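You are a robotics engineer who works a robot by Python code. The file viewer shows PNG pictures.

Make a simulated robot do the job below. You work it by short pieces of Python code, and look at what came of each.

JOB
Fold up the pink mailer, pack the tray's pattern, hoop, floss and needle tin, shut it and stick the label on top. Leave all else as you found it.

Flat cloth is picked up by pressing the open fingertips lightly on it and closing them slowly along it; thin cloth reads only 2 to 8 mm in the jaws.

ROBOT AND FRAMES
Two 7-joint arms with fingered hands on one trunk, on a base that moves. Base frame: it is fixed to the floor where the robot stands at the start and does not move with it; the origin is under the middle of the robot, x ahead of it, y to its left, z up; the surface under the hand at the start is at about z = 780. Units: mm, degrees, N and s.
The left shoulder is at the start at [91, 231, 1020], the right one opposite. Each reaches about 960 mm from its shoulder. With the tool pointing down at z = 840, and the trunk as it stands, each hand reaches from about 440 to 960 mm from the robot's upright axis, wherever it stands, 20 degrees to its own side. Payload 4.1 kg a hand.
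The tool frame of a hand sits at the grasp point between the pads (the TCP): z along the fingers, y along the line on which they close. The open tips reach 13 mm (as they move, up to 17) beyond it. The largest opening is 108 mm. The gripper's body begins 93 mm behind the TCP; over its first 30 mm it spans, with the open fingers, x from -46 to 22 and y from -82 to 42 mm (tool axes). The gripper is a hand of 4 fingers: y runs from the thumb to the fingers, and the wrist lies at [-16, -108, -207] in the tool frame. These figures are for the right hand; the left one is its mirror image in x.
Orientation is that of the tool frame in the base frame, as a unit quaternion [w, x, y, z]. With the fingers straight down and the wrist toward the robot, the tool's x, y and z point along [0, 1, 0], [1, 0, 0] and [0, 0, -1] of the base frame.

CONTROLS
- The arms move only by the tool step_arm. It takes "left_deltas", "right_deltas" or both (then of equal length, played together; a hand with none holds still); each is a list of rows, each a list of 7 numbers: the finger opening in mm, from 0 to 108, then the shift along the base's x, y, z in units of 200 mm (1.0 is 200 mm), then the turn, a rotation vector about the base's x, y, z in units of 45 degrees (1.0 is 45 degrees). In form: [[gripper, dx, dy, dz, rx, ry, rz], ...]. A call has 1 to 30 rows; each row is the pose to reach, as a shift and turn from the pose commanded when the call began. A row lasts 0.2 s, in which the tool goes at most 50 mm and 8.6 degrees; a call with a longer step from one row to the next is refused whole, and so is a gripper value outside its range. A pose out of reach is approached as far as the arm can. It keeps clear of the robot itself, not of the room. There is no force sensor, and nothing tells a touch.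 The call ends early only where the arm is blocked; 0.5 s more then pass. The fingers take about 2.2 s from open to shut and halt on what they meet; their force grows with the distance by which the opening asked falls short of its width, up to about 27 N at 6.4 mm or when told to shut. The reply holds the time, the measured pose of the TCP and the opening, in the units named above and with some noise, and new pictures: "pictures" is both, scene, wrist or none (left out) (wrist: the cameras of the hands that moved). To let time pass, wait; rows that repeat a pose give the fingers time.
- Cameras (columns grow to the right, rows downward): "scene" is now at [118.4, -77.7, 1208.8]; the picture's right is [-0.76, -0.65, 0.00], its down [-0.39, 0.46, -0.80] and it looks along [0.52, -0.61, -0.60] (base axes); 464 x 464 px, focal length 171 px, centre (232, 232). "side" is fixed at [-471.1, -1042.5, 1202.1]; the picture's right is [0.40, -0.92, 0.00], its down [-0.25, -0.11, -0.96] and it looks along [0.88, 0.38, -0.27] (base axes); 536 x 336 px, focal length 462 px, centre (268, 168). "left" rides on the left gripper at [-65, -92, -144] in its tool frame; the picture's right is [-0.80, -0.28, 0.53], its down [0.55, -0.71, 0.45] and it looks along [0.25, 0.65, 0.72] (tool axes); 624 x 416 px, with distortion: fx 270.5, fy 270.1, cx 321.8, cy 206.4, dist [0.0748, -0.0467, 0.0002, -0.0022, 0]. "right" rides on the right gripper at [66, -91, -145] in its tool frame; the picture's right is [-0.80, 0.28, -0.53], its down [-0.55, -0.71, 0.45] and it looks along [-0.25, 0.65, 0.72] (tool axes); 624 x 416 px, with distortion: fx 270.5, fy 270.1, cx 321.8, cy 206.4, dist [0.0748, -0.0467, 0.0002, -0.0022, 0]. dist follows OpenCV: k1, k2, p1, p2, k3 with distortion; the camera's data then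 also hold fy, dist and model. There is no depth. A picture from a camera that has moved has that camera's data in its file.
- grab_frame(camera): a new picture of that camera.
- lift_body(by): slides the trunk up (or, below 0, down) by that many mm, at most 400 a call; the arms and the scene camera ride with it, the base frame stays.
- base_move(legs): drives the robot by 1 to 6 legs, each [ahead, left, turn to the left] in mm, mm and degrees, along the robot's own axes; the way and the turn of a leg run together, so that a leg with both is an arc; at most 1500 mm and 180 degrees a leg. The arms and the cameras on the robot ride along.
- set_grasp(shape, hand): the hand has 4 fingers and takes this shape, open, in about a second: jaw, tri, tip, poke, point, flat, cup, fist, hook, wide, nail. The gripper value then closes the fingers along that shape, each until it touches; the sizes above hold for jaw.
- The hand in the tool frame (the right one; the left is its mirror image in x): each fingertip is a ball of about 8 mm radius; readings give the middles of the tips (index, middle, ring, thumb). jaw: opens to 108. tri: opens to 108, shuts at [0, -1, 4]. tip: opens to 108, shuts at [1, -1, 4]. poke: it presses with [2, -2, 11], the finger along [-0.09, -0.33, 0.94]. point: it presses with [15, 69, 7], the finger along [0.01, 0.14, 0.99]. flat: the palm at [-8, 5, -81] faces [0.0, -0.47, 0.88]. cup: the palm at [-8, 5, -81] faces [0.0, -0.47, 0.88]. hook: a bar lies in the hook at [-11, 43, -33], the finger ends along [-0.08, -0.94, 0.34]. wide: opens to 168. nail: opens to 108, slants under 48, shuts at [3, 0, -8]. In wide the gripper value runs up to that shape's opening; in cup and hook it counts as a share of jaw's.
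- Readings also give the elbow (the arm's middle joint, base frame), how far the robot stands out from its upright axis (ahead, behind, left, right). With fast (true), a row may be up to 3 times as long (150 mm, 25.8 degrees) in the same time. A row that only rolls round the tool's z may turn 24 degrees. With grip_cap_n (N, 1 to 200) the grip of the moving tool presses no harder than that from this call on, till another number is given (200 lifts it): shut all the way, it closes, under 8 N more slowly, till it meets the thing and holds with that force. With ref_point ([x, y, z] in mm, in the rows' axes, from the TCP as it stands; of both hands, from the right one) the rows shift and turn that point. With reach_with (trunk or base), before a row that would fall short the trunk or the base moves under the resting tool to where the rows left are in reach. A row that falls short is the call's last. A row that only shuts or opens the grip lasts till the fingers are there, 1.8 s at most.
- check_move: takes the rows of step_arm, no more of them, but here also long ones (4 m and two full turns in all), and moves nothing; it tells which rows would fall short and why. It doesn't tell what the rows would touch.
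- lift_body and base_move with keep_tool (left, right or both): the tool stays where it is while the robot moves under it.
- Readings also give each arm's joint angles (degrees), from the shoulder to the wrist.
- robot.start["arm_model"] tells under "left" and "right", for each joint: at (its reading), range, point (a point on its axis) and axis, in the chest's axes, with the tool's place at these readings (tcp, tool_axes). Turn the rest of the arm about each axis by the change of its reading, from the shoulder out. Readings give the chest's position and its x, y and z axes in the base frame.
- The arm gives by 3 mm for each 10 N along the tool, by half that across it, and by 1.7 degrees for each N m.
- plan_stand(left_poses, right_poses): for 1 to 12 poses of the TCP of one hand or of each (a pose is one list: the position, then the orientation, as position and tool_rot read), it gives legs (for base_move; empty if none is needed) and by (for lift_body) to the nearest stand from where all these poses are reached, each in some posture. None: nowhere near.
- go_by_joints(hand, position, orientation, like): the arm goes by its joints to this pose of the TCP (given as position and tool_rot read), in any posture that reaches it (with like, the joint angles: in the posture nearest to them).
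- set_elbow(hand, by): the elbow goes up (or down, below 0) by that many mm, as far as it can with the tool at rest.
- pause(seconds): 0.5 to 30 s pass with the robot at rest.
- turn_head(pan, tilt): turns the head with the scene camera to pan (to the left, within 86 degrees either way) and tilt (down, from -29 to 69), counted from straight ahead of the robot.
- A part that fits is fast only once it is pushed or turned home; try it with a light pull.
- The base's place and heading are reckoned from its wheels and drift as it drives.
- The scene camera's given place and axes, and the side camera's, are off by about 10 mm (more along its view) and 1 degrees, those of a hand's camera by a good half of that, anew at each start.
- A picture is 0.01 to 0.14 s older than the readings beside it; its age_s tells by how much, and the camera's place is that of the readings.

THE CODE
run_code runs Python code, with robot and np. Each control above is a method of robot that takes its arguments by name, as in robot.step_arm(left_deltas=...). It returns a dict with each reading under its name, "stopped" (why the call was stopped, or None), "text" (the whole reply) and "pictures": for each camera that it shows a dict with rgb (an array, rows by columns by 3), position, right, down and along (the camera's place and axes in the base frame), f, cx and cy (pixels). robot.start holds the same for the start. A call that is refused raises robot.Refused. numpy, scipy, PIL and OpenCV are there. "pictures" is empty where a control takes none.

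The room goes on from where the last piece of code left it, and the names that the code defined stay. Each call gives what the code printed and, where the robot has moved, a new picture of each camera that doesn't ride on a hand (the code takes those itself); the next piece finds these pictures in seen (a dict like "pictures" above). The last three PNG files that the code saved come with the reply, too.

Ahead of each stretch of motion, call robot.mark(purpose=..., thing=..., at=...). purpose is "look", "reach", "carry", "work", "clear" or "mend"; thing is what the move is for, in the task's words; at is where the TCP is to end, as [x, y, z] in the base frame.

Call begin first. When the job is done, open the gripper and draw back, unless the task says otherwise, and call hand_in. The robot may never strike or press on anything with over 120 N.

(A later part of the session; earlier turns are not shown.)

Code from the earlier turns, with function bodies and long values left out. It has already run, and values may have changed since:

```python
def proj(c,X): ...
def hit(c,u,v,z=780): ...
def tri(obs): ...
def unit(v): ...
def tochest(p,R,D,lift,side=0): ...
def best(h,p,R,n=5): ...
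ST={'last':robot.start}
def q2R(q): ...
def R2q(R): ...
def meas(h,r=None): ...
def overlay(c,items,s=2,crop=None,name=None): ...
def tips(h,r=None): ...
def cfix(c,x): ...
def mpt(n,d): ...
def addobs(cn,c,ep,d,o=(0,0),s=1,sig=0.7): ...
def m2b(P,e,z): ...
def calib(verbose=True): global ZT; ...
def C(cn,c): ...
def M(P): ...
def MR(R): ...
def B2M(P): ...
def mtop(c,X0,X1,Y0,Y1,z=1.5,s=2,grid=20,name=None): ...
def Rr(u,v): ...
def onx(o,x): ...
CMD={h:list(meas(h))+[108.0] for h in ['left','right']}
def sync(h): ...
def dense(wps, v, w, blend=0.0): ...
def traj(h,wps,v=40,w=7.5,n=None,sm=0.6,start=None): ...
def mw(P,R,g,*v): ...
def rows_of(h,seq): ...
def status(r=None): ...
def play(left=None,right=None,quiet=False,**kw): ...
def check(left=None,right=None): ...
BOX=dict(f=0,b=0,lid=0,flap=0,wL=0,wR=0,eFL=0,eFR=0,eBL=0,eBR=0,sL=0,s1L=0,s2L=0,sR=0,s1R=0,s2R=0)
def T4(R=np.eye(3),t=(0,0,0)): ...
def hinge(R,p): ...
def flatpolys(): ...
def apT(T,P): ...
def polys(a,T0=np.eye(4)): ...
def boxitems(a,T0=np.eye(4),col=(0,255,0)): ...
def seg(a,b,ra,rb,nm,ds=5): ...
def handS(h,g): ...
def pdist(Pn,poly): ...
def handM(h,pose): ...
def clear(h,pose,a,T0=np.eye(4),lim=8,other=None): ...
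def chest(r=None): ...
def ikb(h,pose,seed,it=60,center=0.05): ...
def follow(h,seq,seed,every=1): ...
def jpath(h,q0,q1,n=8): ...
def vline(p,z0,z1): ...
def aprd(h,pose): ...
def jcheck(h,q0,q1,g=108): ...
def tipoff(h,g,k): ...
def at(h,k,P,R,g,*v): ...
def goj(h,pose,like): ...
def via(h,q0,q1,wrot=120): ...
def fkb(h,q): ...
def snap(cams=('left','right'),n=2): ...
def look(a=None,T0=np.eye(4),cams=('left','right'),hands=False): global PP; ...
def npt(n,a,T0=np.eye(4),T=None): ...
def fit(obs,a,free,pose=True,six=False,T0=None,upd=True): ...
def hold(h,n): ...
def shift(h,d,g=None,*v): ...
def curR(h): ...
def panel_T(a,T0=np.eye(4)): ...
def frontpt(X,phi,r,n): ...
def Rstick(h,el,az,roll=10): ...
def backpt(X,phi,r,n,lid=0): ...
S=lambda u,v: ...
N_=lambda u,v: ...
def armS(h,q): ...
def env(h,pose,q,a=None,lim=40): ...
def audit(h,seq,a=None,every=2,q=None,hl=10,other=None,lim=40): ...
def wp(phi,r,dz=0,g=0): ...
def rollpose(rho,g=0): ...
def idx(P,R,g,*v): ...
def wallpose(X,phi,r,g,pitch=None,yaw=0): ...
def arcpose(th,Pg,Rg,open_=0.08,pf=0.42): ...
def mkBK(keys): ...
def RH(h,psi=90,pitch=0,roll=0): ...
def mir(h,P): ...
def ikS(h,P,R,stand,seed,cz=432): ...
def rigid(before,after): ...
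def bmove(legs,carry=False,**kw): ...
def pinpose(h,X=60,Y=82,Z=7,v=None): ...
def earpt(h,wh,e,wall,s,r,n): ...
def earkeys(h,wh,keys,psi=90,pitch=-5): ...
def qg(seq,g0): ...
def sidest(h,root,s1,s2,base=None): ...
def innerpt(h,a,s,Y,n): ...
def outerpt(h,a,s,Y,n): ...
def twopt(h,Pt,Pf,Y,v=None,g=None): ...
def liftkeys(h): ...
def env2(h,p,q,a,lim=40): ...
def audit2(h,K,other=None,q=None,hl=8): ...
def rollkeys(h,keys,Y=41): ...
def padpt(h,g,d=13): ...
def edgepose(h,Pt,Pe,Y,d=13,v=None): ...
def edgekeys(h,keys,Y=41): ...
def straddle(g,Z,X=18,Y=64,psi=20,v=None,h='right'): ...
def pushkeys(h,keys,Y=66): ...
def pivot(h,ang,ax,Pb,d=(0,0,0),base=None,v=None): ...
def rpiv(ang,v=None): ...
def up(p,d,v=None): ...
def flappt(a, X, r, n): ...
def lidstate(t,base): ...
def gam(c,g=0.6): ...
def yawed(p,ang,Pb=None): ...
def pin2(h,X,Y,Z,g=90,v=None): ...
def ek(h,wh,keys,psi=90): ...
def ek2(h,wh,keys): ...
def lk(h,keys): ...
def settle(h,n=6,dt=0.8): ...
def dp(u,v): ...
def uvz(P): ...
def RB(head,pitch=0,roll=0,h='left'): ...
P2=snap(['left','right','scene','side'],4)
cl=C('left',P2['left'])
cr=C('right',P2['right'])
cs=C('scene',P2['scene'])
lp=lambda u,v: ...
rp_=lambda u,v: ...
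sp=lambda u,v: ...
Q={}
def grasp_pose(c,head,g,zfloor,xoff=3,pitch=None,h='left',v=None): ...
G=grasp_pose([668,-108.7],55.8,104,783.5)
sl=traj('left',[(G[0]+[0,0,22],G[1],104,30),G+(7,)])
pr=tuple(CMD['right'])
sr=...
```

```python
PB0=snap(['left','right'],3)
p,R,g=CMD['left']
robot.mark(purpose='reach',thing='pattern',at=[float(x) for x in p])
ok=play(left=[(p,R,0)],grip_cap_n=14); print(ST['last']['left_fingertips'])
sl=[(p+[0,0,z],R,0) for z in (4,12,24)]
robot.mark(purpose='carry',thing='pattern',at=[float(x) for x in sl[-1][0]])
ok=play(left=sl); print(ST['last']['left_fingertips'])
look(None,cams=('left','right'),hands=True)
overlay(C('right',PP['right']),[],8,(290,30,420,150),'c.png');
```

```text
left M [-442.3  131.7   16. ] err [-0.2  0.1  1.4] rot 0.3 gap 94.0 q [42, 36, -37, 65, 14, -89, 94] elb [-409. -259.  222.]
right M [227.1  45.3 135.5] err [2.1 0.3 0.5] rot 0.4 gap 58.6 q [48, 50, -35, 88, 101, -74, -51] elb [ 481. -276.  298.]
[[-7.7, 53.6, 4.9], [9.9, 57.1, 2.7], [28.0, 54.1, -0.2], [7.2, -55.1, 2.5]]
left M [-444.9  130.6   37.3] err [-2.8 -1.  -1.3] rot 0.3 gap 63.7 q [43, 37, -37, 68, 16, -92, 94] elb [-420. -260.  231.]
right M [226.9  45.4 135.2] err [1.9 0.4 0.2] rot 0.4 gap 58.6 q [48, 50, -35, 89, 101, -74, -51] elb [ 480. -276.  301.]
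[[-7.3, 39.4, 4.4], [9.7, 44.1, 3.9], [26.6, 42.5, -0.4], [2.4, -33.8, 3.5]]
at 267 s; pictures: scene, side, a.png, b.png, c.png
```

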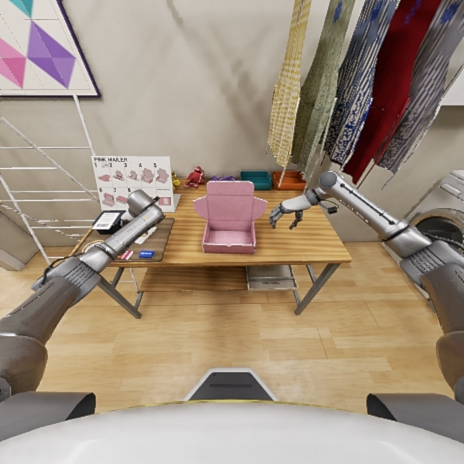

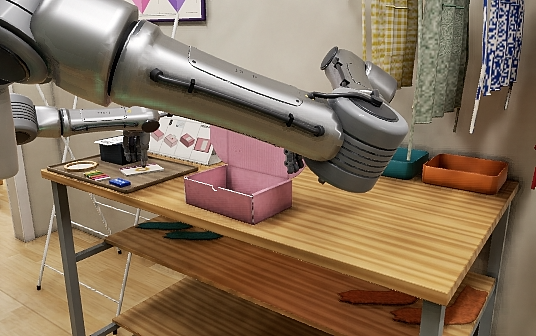

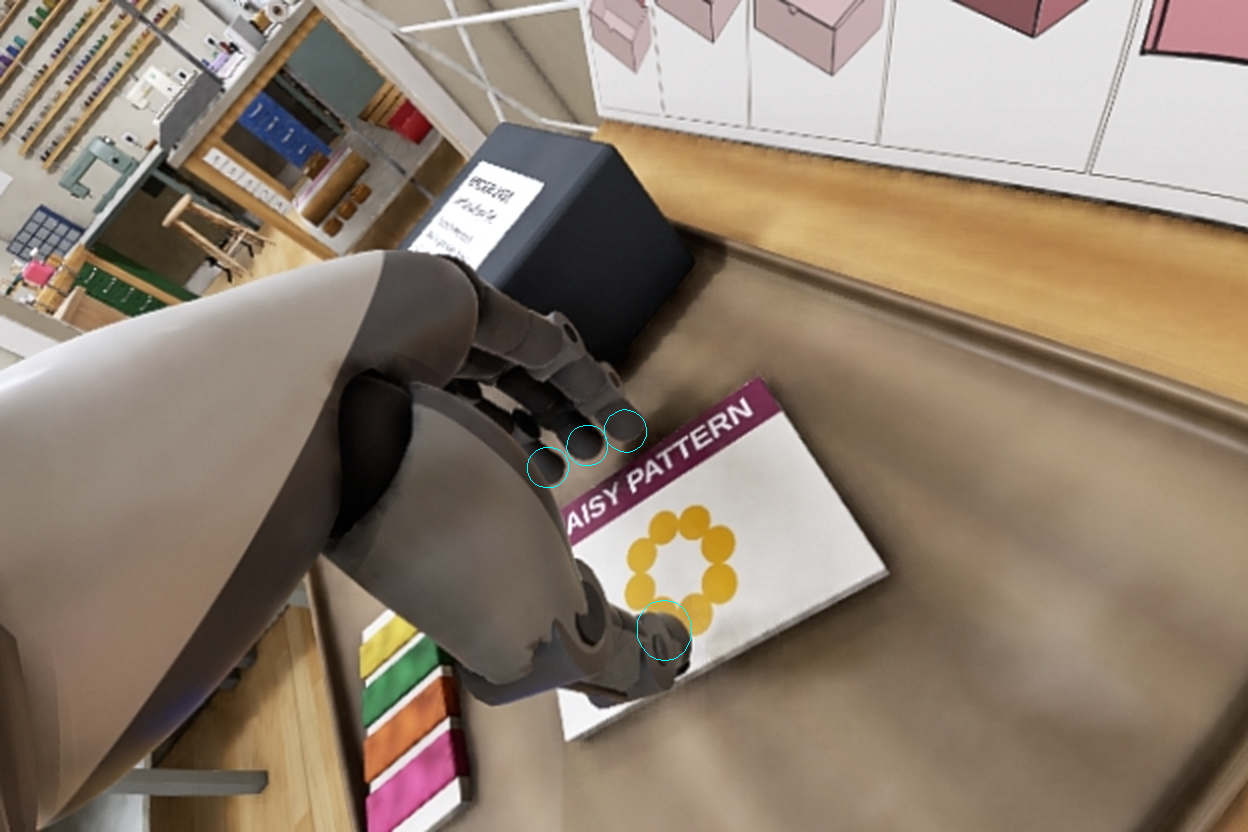

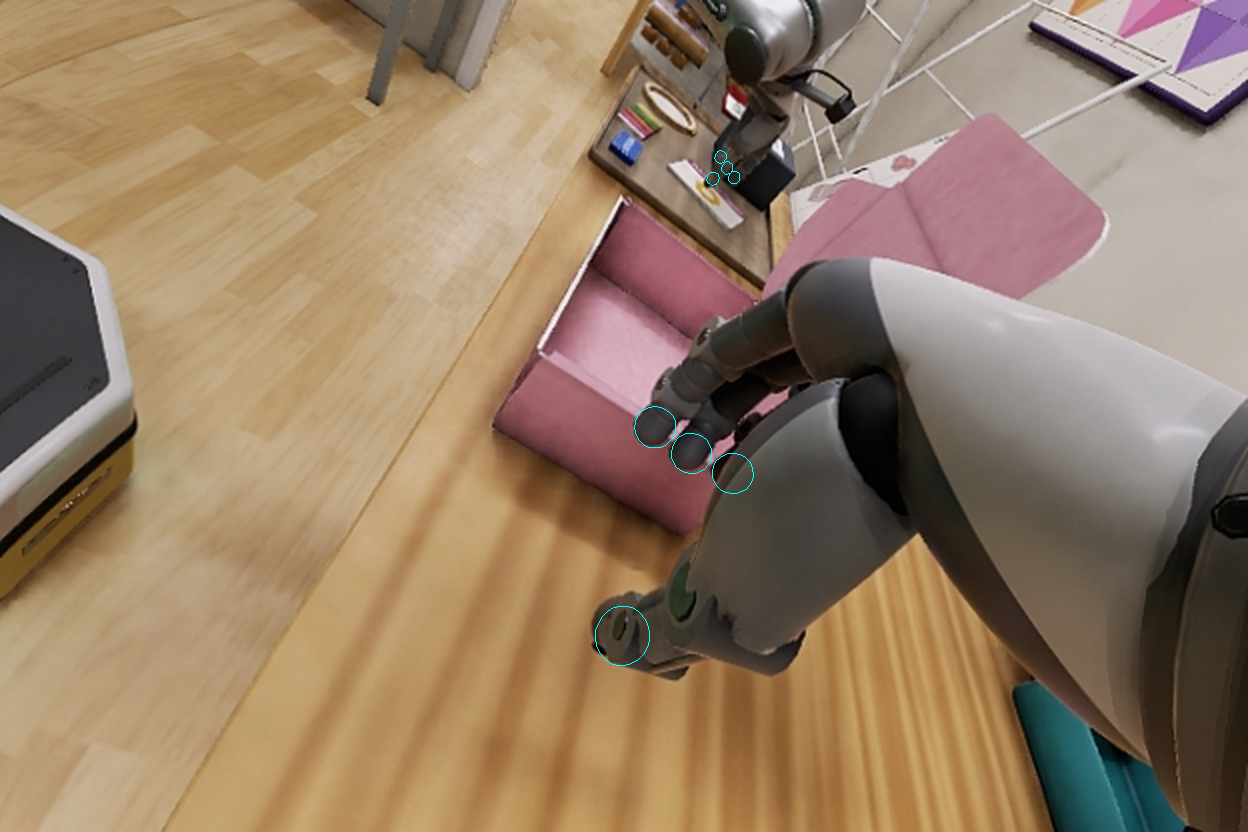

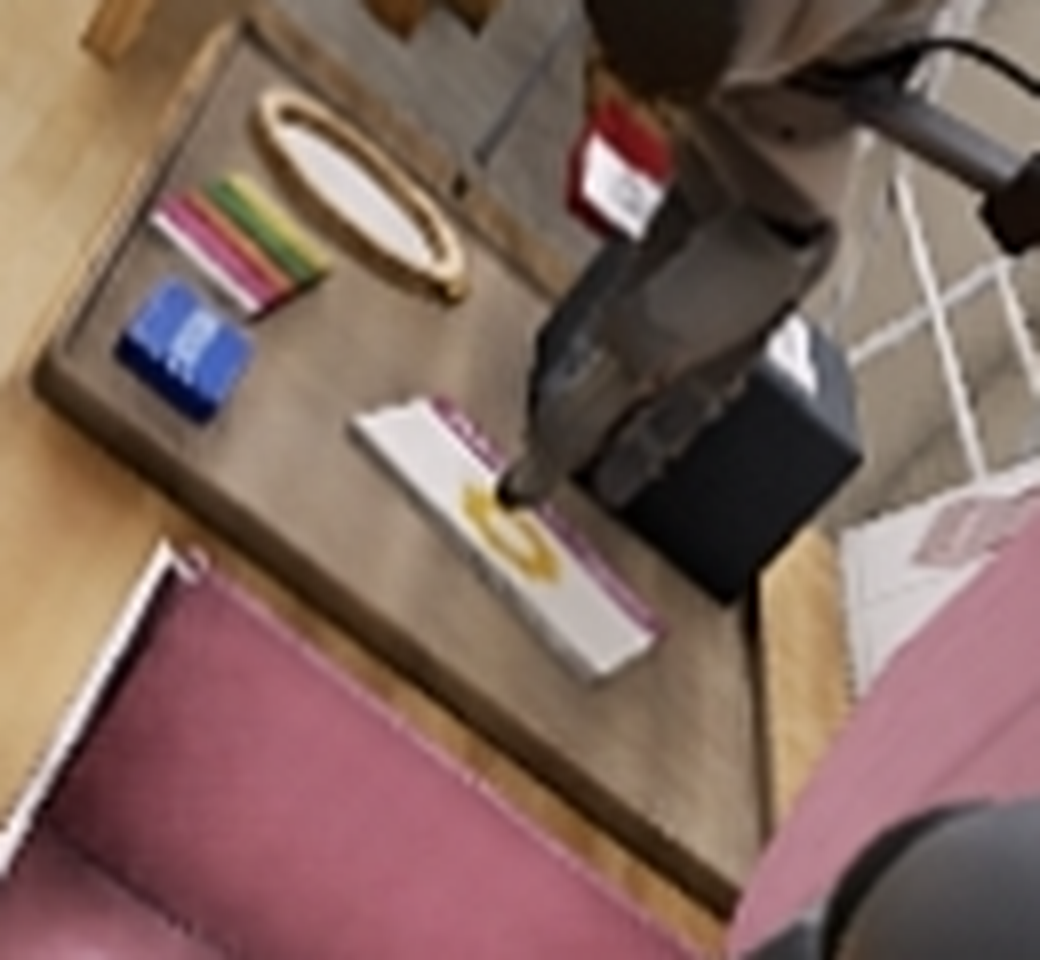

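```python
cl=C('left',PP['left'])
A_=np.array([hit(cl,u/2,v/2,789.5) for u,v in [(761,377),(889,572),(567,739)]]); e1=A_[1]-A_[2]; e2=A_[0]-A_[1]
cB=(A_[0]+A_[2])/2; print(cB.round(1),np.linalg.norm(e1).round(1),np.linalg.norm(e2).round(1),np.degrees(np.arctan2(e1[1],e1[0])).round(1),np.degrees(np.arctan2(e2[1],e2[0])).round(1))
hd=np.degrees(np.arctan2(e1[1],e1[0]))+90
G=grasp_pose(cB[:2],hd,100,784.5); print(G[0])
robot.mark(purpose='mend',thing='pattern',at=[float(x) for x in G[0]])
p,R,g=CMD['left']
ok=play(left=[(p,R,100)])
sl=traj('left',[G+(9,)])
ok=play(left=sl); print(np.array(tips('left')).round(1))
look(None,cams=('left',),hands=True);
```

```text
[ 670.2 -105.6  789.5] 119.9 85.2 -35.0 55.8
[ 672.3 -107.9  796.3]
left M [-444.5  130.4   37.8] err [-2.4 -1.2 -0.8] rot 0.3 gap 100.6 q [43, 37, -37, 69, 16, -92, 94] elb [-418. -263.  231.]
right M [226.7  45.5 135.4] err [1.7 0.5 0.4] rot 0.4 gap 58.6 q [48, 50, -35, 89, 101, -74, -51] elb [ 480. -276.  301.]
left M [-447.7  131.9   17.3] err [-2.1 -1.3  1.4] rot 0.6 gap 100.6 q [42, 36, -38, 65, 15, -88, 94] elb [-413. -260.  225.]
right M [227.1  45.2 135.5] err [2.1 0.2 0.5] rot 0.4 gap 58.6 q [48, 50, -35, 89, 101, -74, -51] elb [ 480. -276.  301.]
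[[ 710.9  -63.   793.9]
 [ 696.5  -52.3  794. ]
 [ 681.2  -42.1  797.6]
 [ 633.2 -149.1  793.9]]
at 269 s; pictures: scene, side, a.png
```

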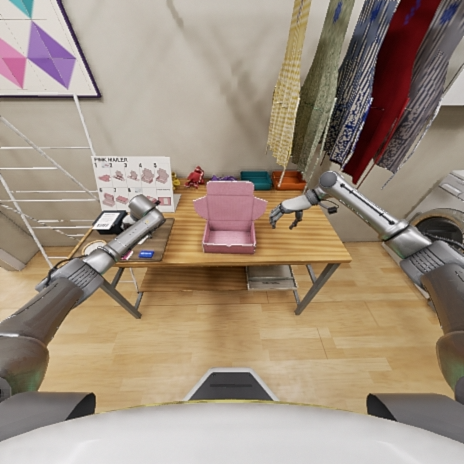

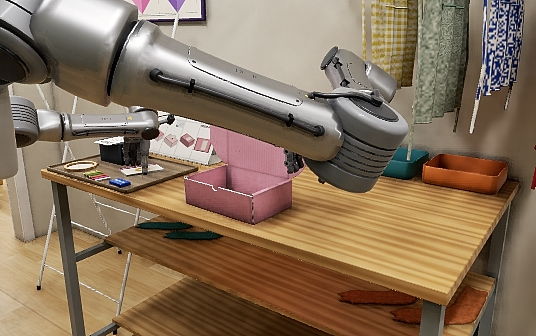

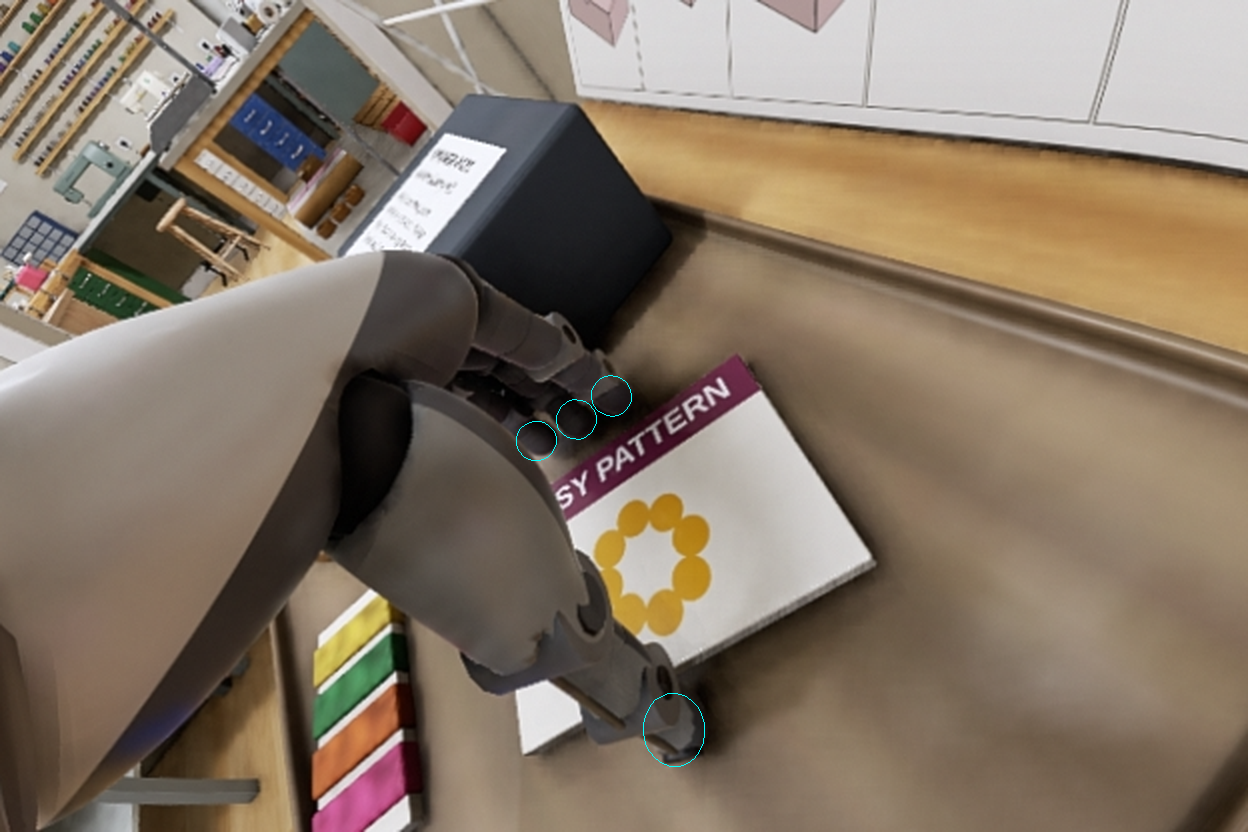

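```python
p,R,g=CMD['left']
ok=play(left=[(p,R,0)],grip_cap_n=14); print(ST['last']['left_fingertips'])
settle('left',5,0.5); status()
look(None,cams=('left',),hands=True);
```

```text
left M [-447.7  132.1   17.4] err [-2.1 -1.   1.5] rot 0.6 gap 90.9 q [42, 36, -38, 65, 15, -88, 94] elb [-413. -260.  225.]
right M [226.9  45.3 135.4] err [1.9 0.3 0.4] rot 0.4 gap 58.6 q [48, 50, -35, 88, 101, -74, -51] elb [ 480. -276.  301.]
[[-7.0, 50.1, 5.0], [9.7, 54.4, 3.2], [27.4, 51.9, 0.8], [6.5, -52.8, 2.9]]
83.1 [10.0, 49.1, 3.9] [6.0, -50.5, 1.5] 270.6
83.8 [9.8, 48.3, 4.0] [6.0, -50.5, 1.5] 271.1
80.7 [9.8, 48.3, 4.0] [6.1, -49.4, 3.5] 271.6
81.2 [9.8, 48.3, 4.0] [6.1, -49.4, 3.5] 272.1
81.3 [9.8, 48.3, 4.0] [6.1, -49.4, 3.5] 272.6
left M [-447.7  132.1   17.7] err [-2.1 -1.1  1.8] rot 0.5 gap 81.3 q [42, 36, -38, 65, 15, -88, 94] elb [-413. -261.  224.]
right M [227.1  45.3 135.6] err [2.1 0.3 0.6] rot 0.4 gap 58.6 q [48, 50, -35, 88, 101, -74, -51] elb [ 480. -276.  301.]
at 273 s; pictures: scene, side, a.png
```

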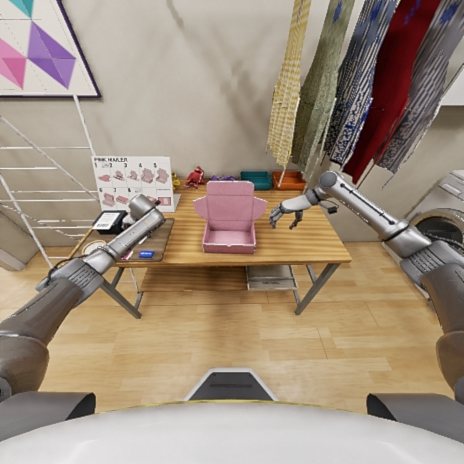

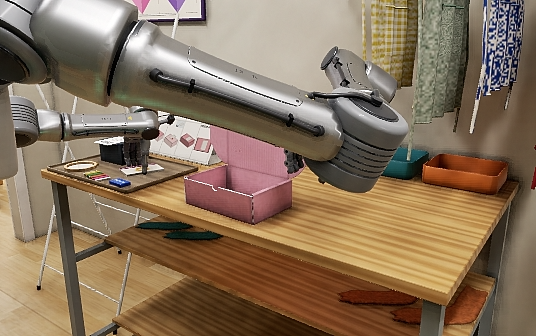

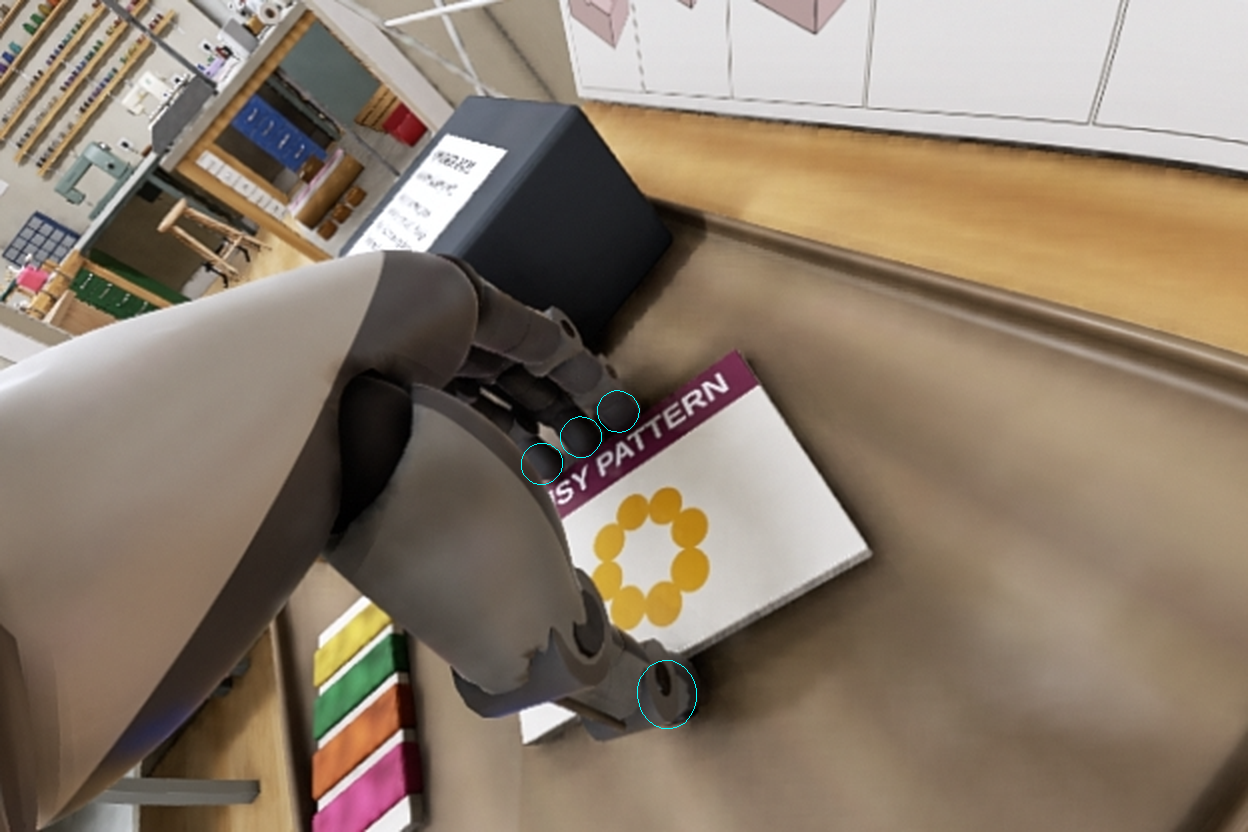

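```python
p,R,g=CMD['left']
sl=[(p+[0,0,z],R,0) for z in (4,11,20,30)]
robot.mark(purpose='carry',thing='pattern',at=[float(x) for x in sl[-1][0]])
ok=play(left=sl); print(ST['last']['left_fingertips'])
look(BOX,cams=('left','right','scene'),hands=True);
```

```text
left M [-447.   131.9   45.1] err [-1.4 -1.2 -0.8] rot 0.5 gap 68.1 q [43, 38, -36, 69, 16, -92, 92] elb [-420. -260.  231.]
right M [227.1  45.4 135.5] err [2.1 0.4 0.5] rot 0.4 gap 58.6 q [48, 50, -35, 89, 101, -74, -51] elb [ 484. -274.  302.]
[[-9.4, 41.2, 4.9], [9.4, 42.0, 4.7], [27.0, 43.3, -0.2], [4.2, -37.0, 3.4]]
at 274 s; pictures: scene, side, a.png, b.png, c.png
```

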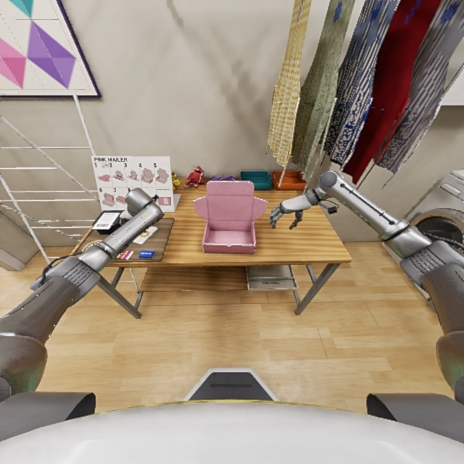

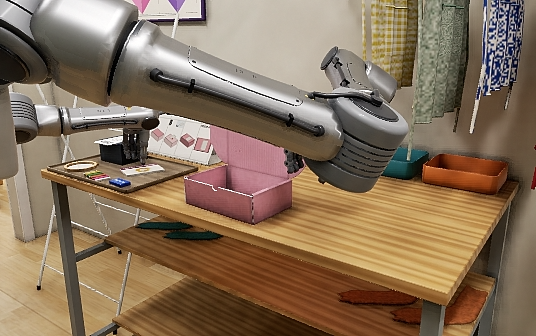

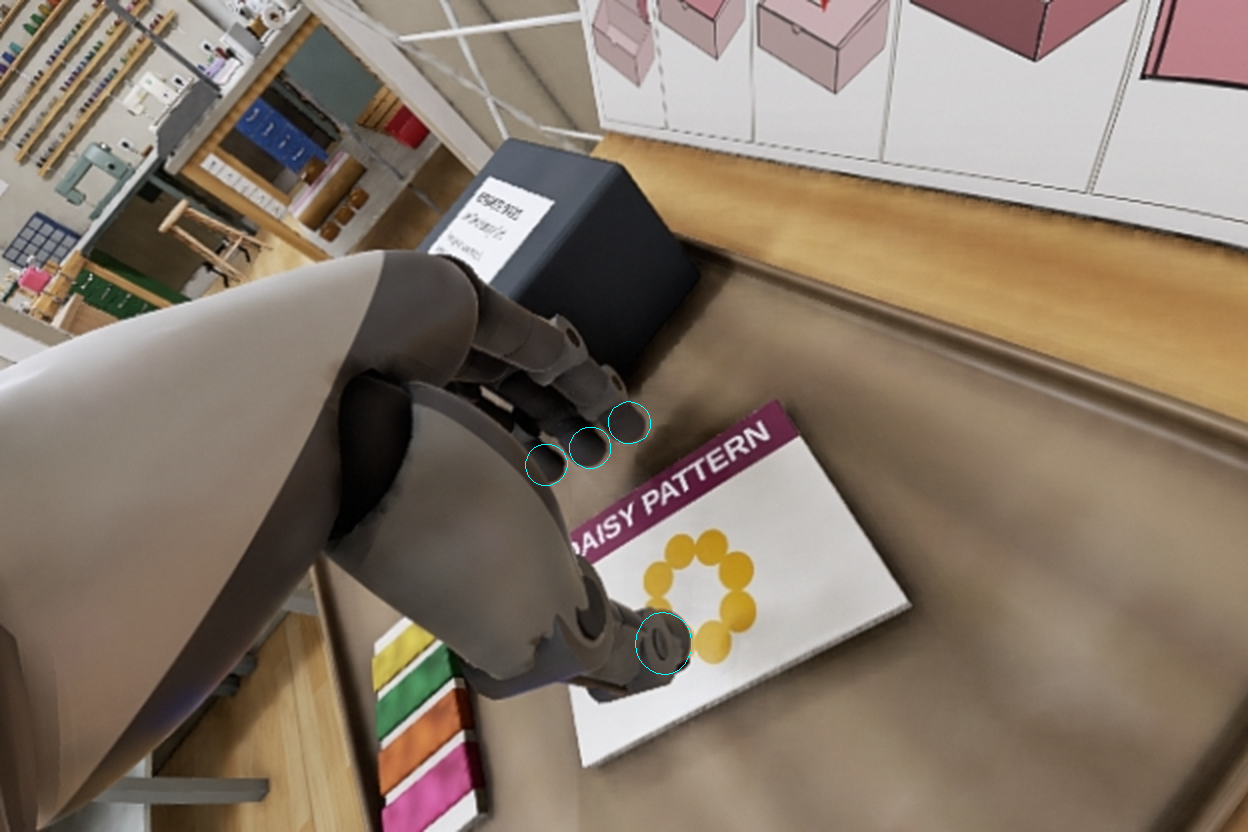

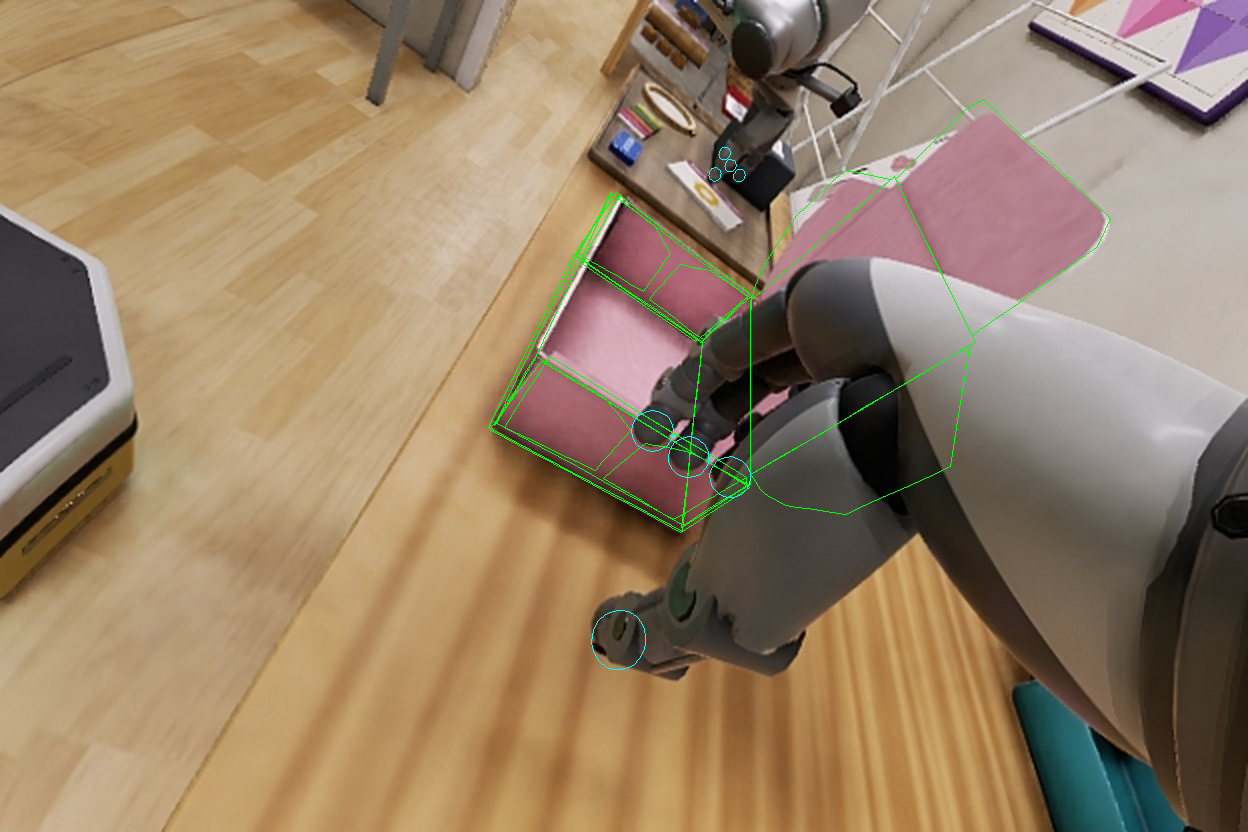

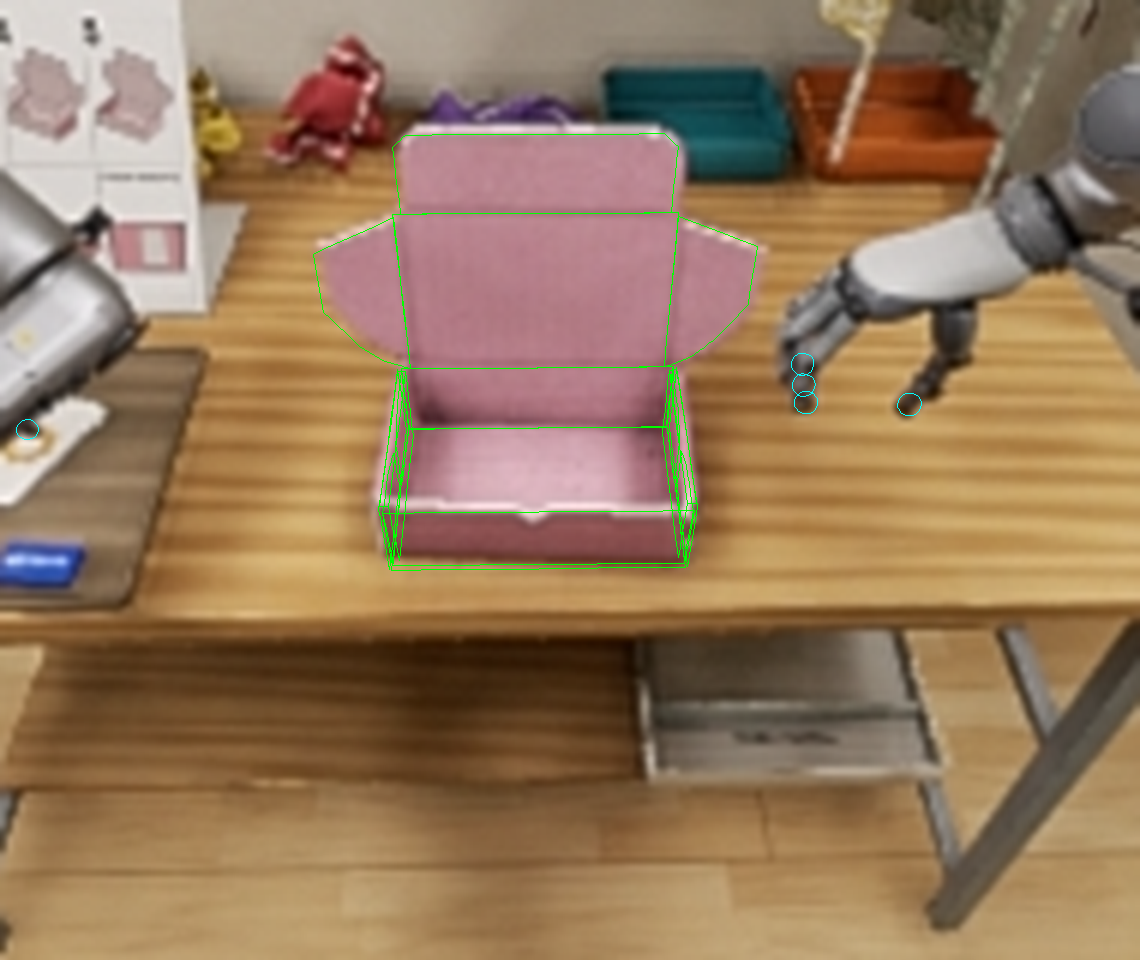

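```python
cl=C('left',PP['left'])
A_=np.array([hit(cl,u/2,v/2,789.5) for u,v in [(778,399),(911,603),(584,767)]]); e1=A_[1]-A_[2]; e2=A_[0]-A_[1]
cB=(A_[0]+A_[2])/2; hB=np.degrees(np.arctan2(e1[1],e1[0])); print(cB.round(1),np.linalg.norm(e1).round(1),np.linalg.norm(e2).round(1),hB.round(1),np.degrees(np.arctan2(e2[1],e2[0])).round(1))
S0=(np.array([cB[0],cB[1],822.])-RB(hB)@[3,0,0],RB(hB),100)
CMD['left'][2]=60
sl=qg(traj('left',[S0],w=8.2),60)
audit2('left',[(s,BOX) for s in sl[::3]+sl[-1:]],hl=0)
robot.mark(purpose='mend',thing='pattern',at=[float(x) for x in S0[0]])
ok=play(left=sl)
r=robot.set_grasp(shape='wide',hand='left'); ST['last']=r; print(r['left_finger_gap'],r['left_fingertips']); CMD['left'][2]=168
look(None,cams=('left','right'),hands=True);
```

```text
[ 666.8 -110.2  789.5] 120.0 84.4 -35.3 55.0
[-445.  133.   46.] 60 [42, 39, -37, 70, 16, -90, 90]  {'tray/index': 10} {}
[-444.  131.   45.] 71 [38, 45, -39, 79, 22, -77, 75]  {'tray/index': 9} {}
[-442.  130.   44.] 82 [36, 52, -41, 82, 32, -62, 56]  {'tray/index': 9} {}
[-441.  128.   42.] 92 [38, 57, -44, 81, 51, -49, 29]  {'tray/index': 8} {}
[-439.  127.   42.] 100 [42, 59, -48, 77, 73, -44, -1]  {'tray/index': 7} {}
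[-439.  127.   42.] 100 [42, 59, -47, 77, 73, -44, -1]  {'tray/index': 7} {}
left M [-438.9  126.6   42. ] err [ 0.5 -0.5  0.4] rot 0.5 gap 100.0 q [40, 58, -43, 77, 70, -47, -2] elb [-520. -311.  298.]
right M [226.5  45.5 135.6] err [1.5 0.5 0.6] rot 0.4 gap 58.6 q [48, 50, -35, 88, 101, -74, -51] elb [ 480. -276.  302.]
164.5 [[-9.4, 91.6, -17.9], [10.3, 87.8, -15.0], [28.0, 88.0, -18.9], [9.7, -89.7, -15.7]]
at 279 s; pictures: scene, side, a.png, b.png
```

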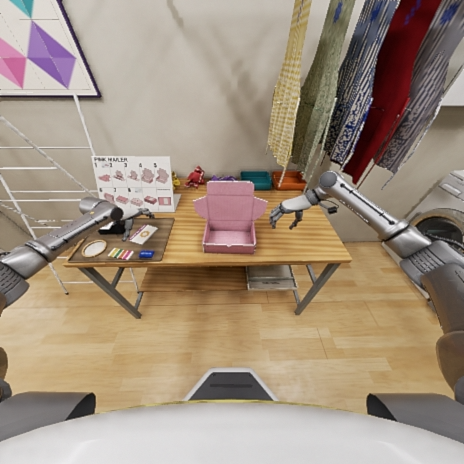

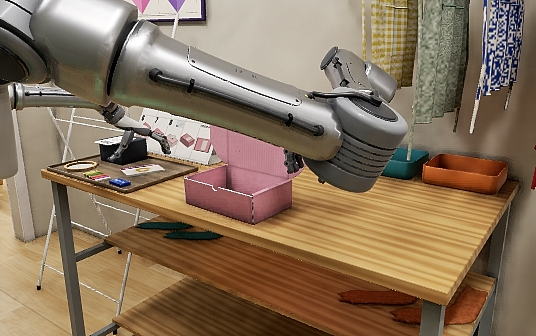

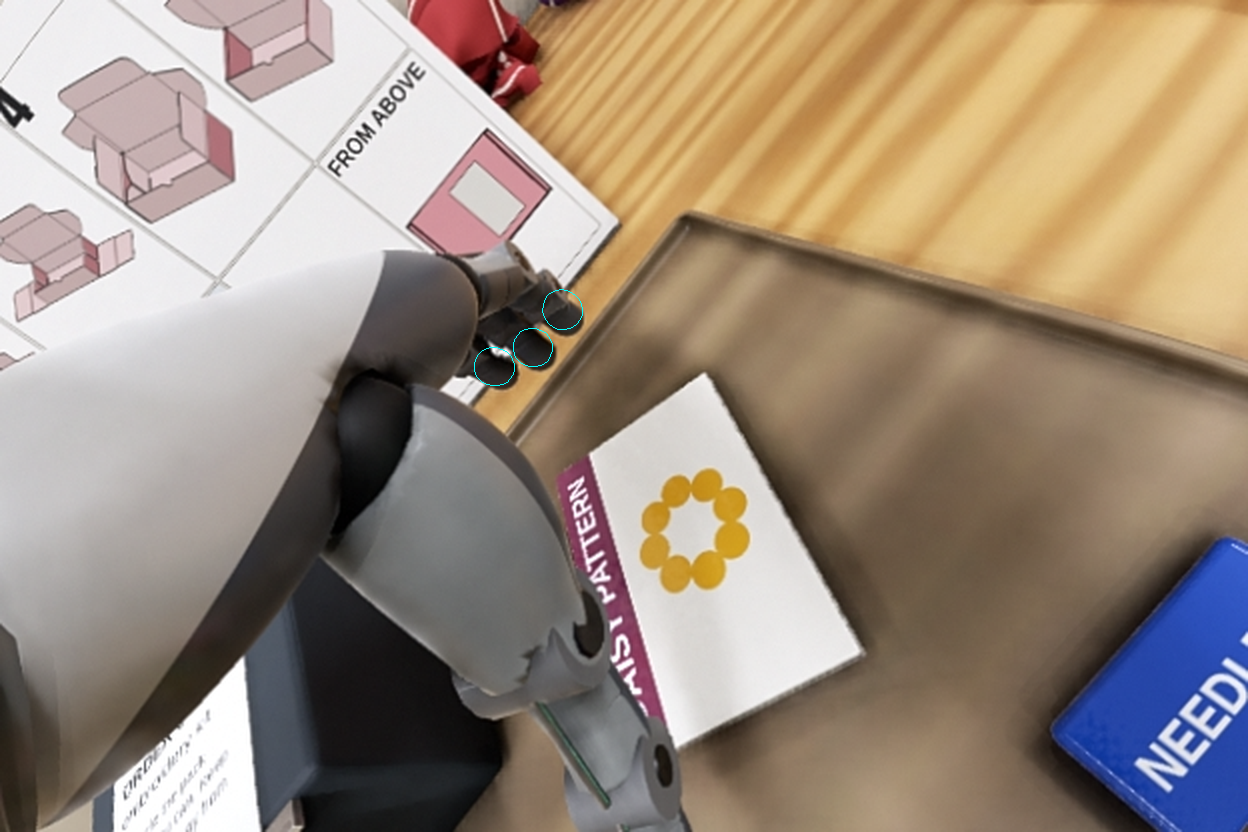

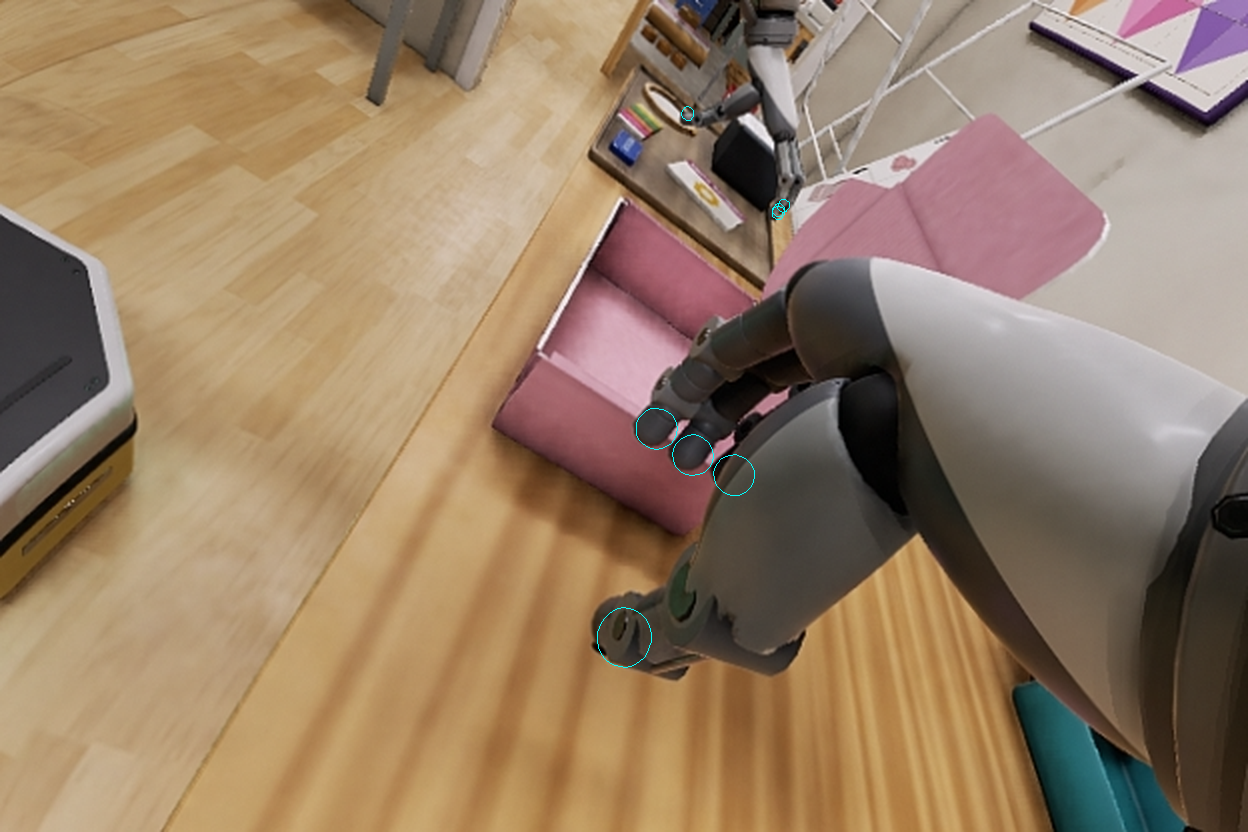

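```python
cl2=C('left',PP['left'])
for nm,o in [('BR',[(cl,911/2,603/2),(cl2,706/2,373/2)]),('FR',[(cl,584/2,767/2),(cl2,864/2,652/2)]),('daisy',[(cl,699/2,595/2),(cl2,692/2,531/2)])]:
    X,e=tri(o); print(nm,X.round(1),e)
A_=np.array([hit(cl2,u/2,v/2,789.5) for u,v in [(706,373),(864,652)]]); e1=A_[0]-A_[1]; n=unit(np.cross([0,0,1],e1)); c2=(A_[0]+A_[1])/2+42.5*n
print(c2.round(1),np.linalg.norm(e1).round(1),np.degrees(np.arctan2(e1[1],e1[0])).round(1))
p,R,g=CMD['left']
sl=[(p+[0,0,-z],R,gg) for z,gg in ((3,158),(7,148),(11,140),(14,134),(15,134))]
robot.mark(purpose='reach',thing='pattern',at=[float(x) for x in sl[-1][0]])
ok=play(left=sl); print(ST['last']['left_fingertips']); print(np.array(tips('left')).round(1))
```

```text
BR [ 690.7 -180.8  793.8] [array([0.5, 1. ]), array([-0.6,  0.2])]
FR [ 594.9 -113.4  793.7] [array([0.3, 1.7]), array([-1.6,  0.5])]
daisy [ 661.3 -120.8  792.5] [array([-0. , -0.1]), array([ 0.1, -0. ])]
[ 668.9 -113.6  789.5] 120.0 -34.9
left M [-439.2  126.    26.2] err [ 0.2 -1.1 -0.4] rot 0.5 gap 136.1 q [40, 57, -43, 76, 70, -46, -2] elb [-517. -311.  289.]
right M [225.8  45.9 136.4] err [0.8 0.9 1.4] rot 0.4 gap 58.6 q [48, 50, -35, 88, 101, -74, -51] elb [ 480. -276.  302.]
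[[-8.9, 73.2, -4.2], [10.1, 74.8, -3.9], [26.9, 75.3, -8.2], [9.2, -74.4, -4.3]]
[[ 718.8 -161.9  810.8]
 [ 731.  -147.2  810.6]
 [ 741.  -133.8  815. ]
 [ 608.2  -62.4  810.9]]
at 280 s; pictures: scene, side
```

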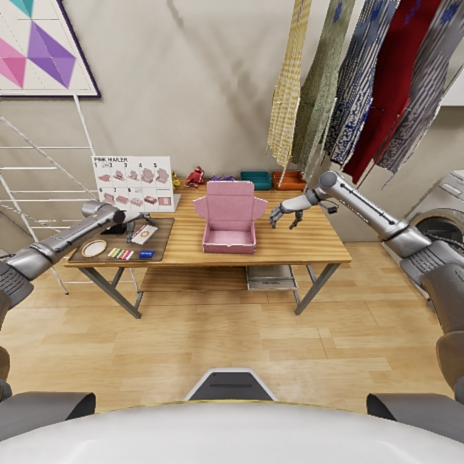

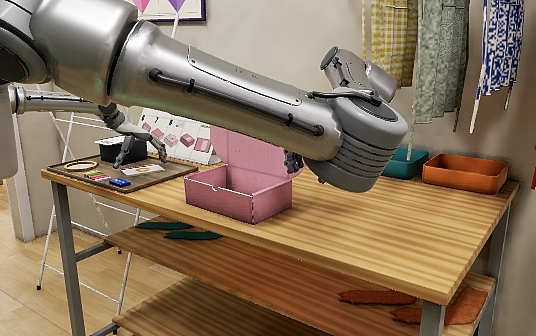

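```python
p,R,g=CMD['left']; pm,Rm=meas('left')
ax=np.array([np.cos(np.radians(-35)),np.sin(np.radians(-35)),0]); lf=np.cross([0,0,1],ax)
tg=pm+2.6*ax-5.5*lf; tg[2]=789.5
sl=[(p+(tg-p)*[a,a,b],R,130) for a,b in ((0.6,0.35),(1,0.7),(1,0.92),(1,1))]
robot.mark(purpose='reach',thing='pattern',at=[float(x) for x in tg])
ok=play(left=sl); print(ST['last']['left_fingertips']); print(np.array(tips('left')).round(1))
look(None,cams=('left','right'),hands=True);
```

```text
left M [-433.4  126.1   10.9] err [-0.3 -0.3  1.8] rot 0.4 gap 130.5 q [39, 55, -43, 74, 68, -44, -2] elb [-513. -311.  280.]
right M [226.   45.7 136.7] err [1.  0.7 1.7] rot 0.4 gap 58.6 q [48, 50, -35, 88, 101, -74, -51] elb [ 480. -276.  302.]
[[-9.0, 73.5, -3.9], [9.7, 71.7, -1.8], [27.1, 73.1, -6.3], [8.7, -72.0, -3.9]]
[[ 717.7 -167.8  795.4]
 [ 726.9 -151.5  793.4]
 [ 738.1 -138.   797.9]
 [ 608.8  -69.7  795. ]]
at 281 s; pictures: scene, side, a.png, b.png
```

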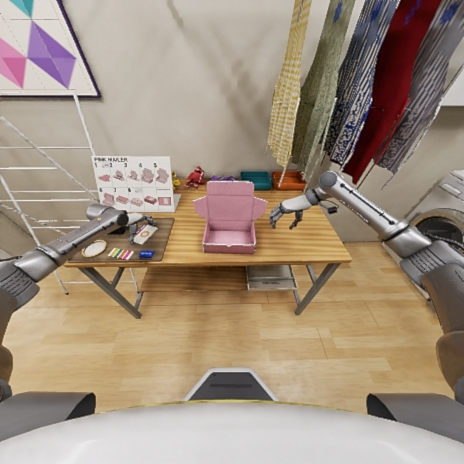

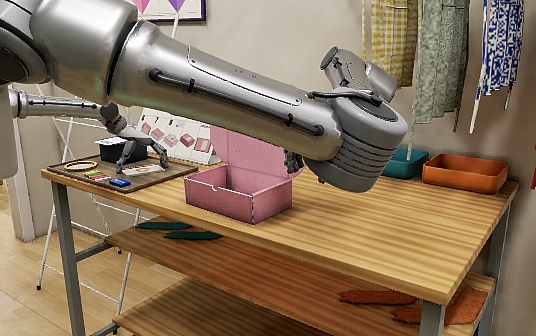

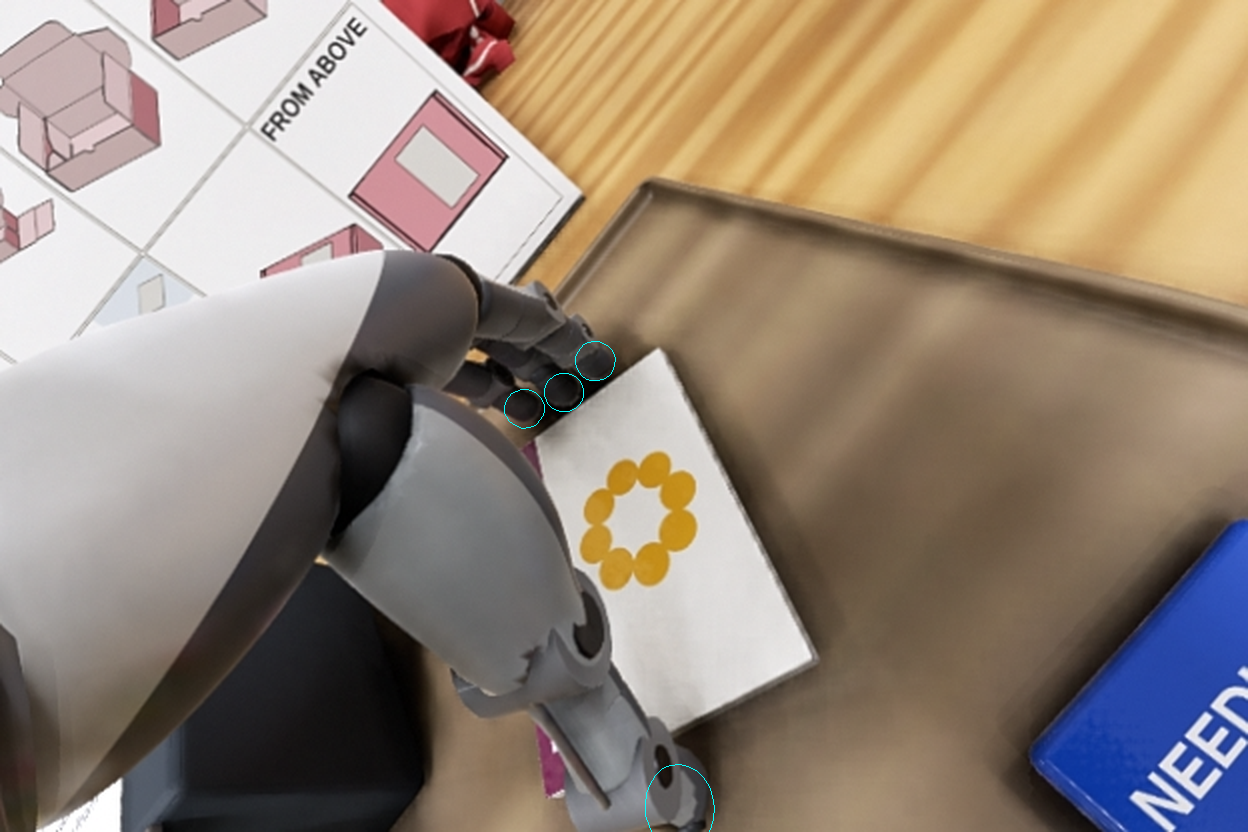

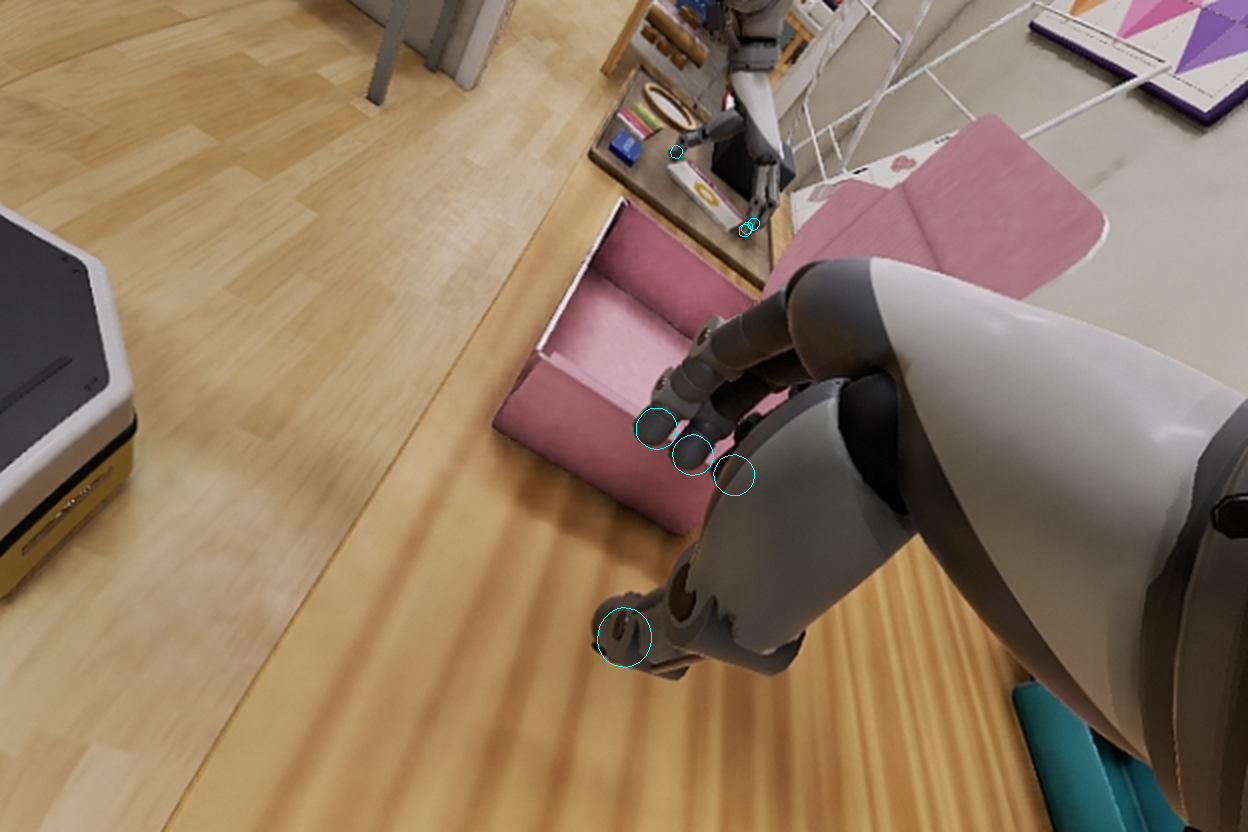

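```python
p,R,g=CMD['left']
ok=play(left=[(p+[0,0,-2.5],R,130)]); print(ST['last']['left_fingertips']); print(np.array(tips('left')).round(1))
```

```text
left M [-433.2  126.8   10.8] err [-0.1  0.4  4.2] rot 0.6 gap 130.8 q [39, 55, -43, 74, 69, -44, -3] elb [-511. -311.  280.]
right M [225.4  45.9 135.5] err [0.4 0.9 0.5] rot 0.5 gap 58.6 q [48, 50, -35, 88, 101, -74, -51] elb [ 480. -276.  302.]
[[-9.0, 73.5, -3.9], [8.9, 73.4, -2.6], [27.1, 73.1, -6.3], [8.7, -72.0, -3.9]]
[[ 718.2 -168.2  795.6]
 [ 728.5 -153.5  794.4]
 [ 738.6 -138.4  798.2]
 [ 609.3  -70.1  794.6]]
at 282 s; pictures: scene, side
```

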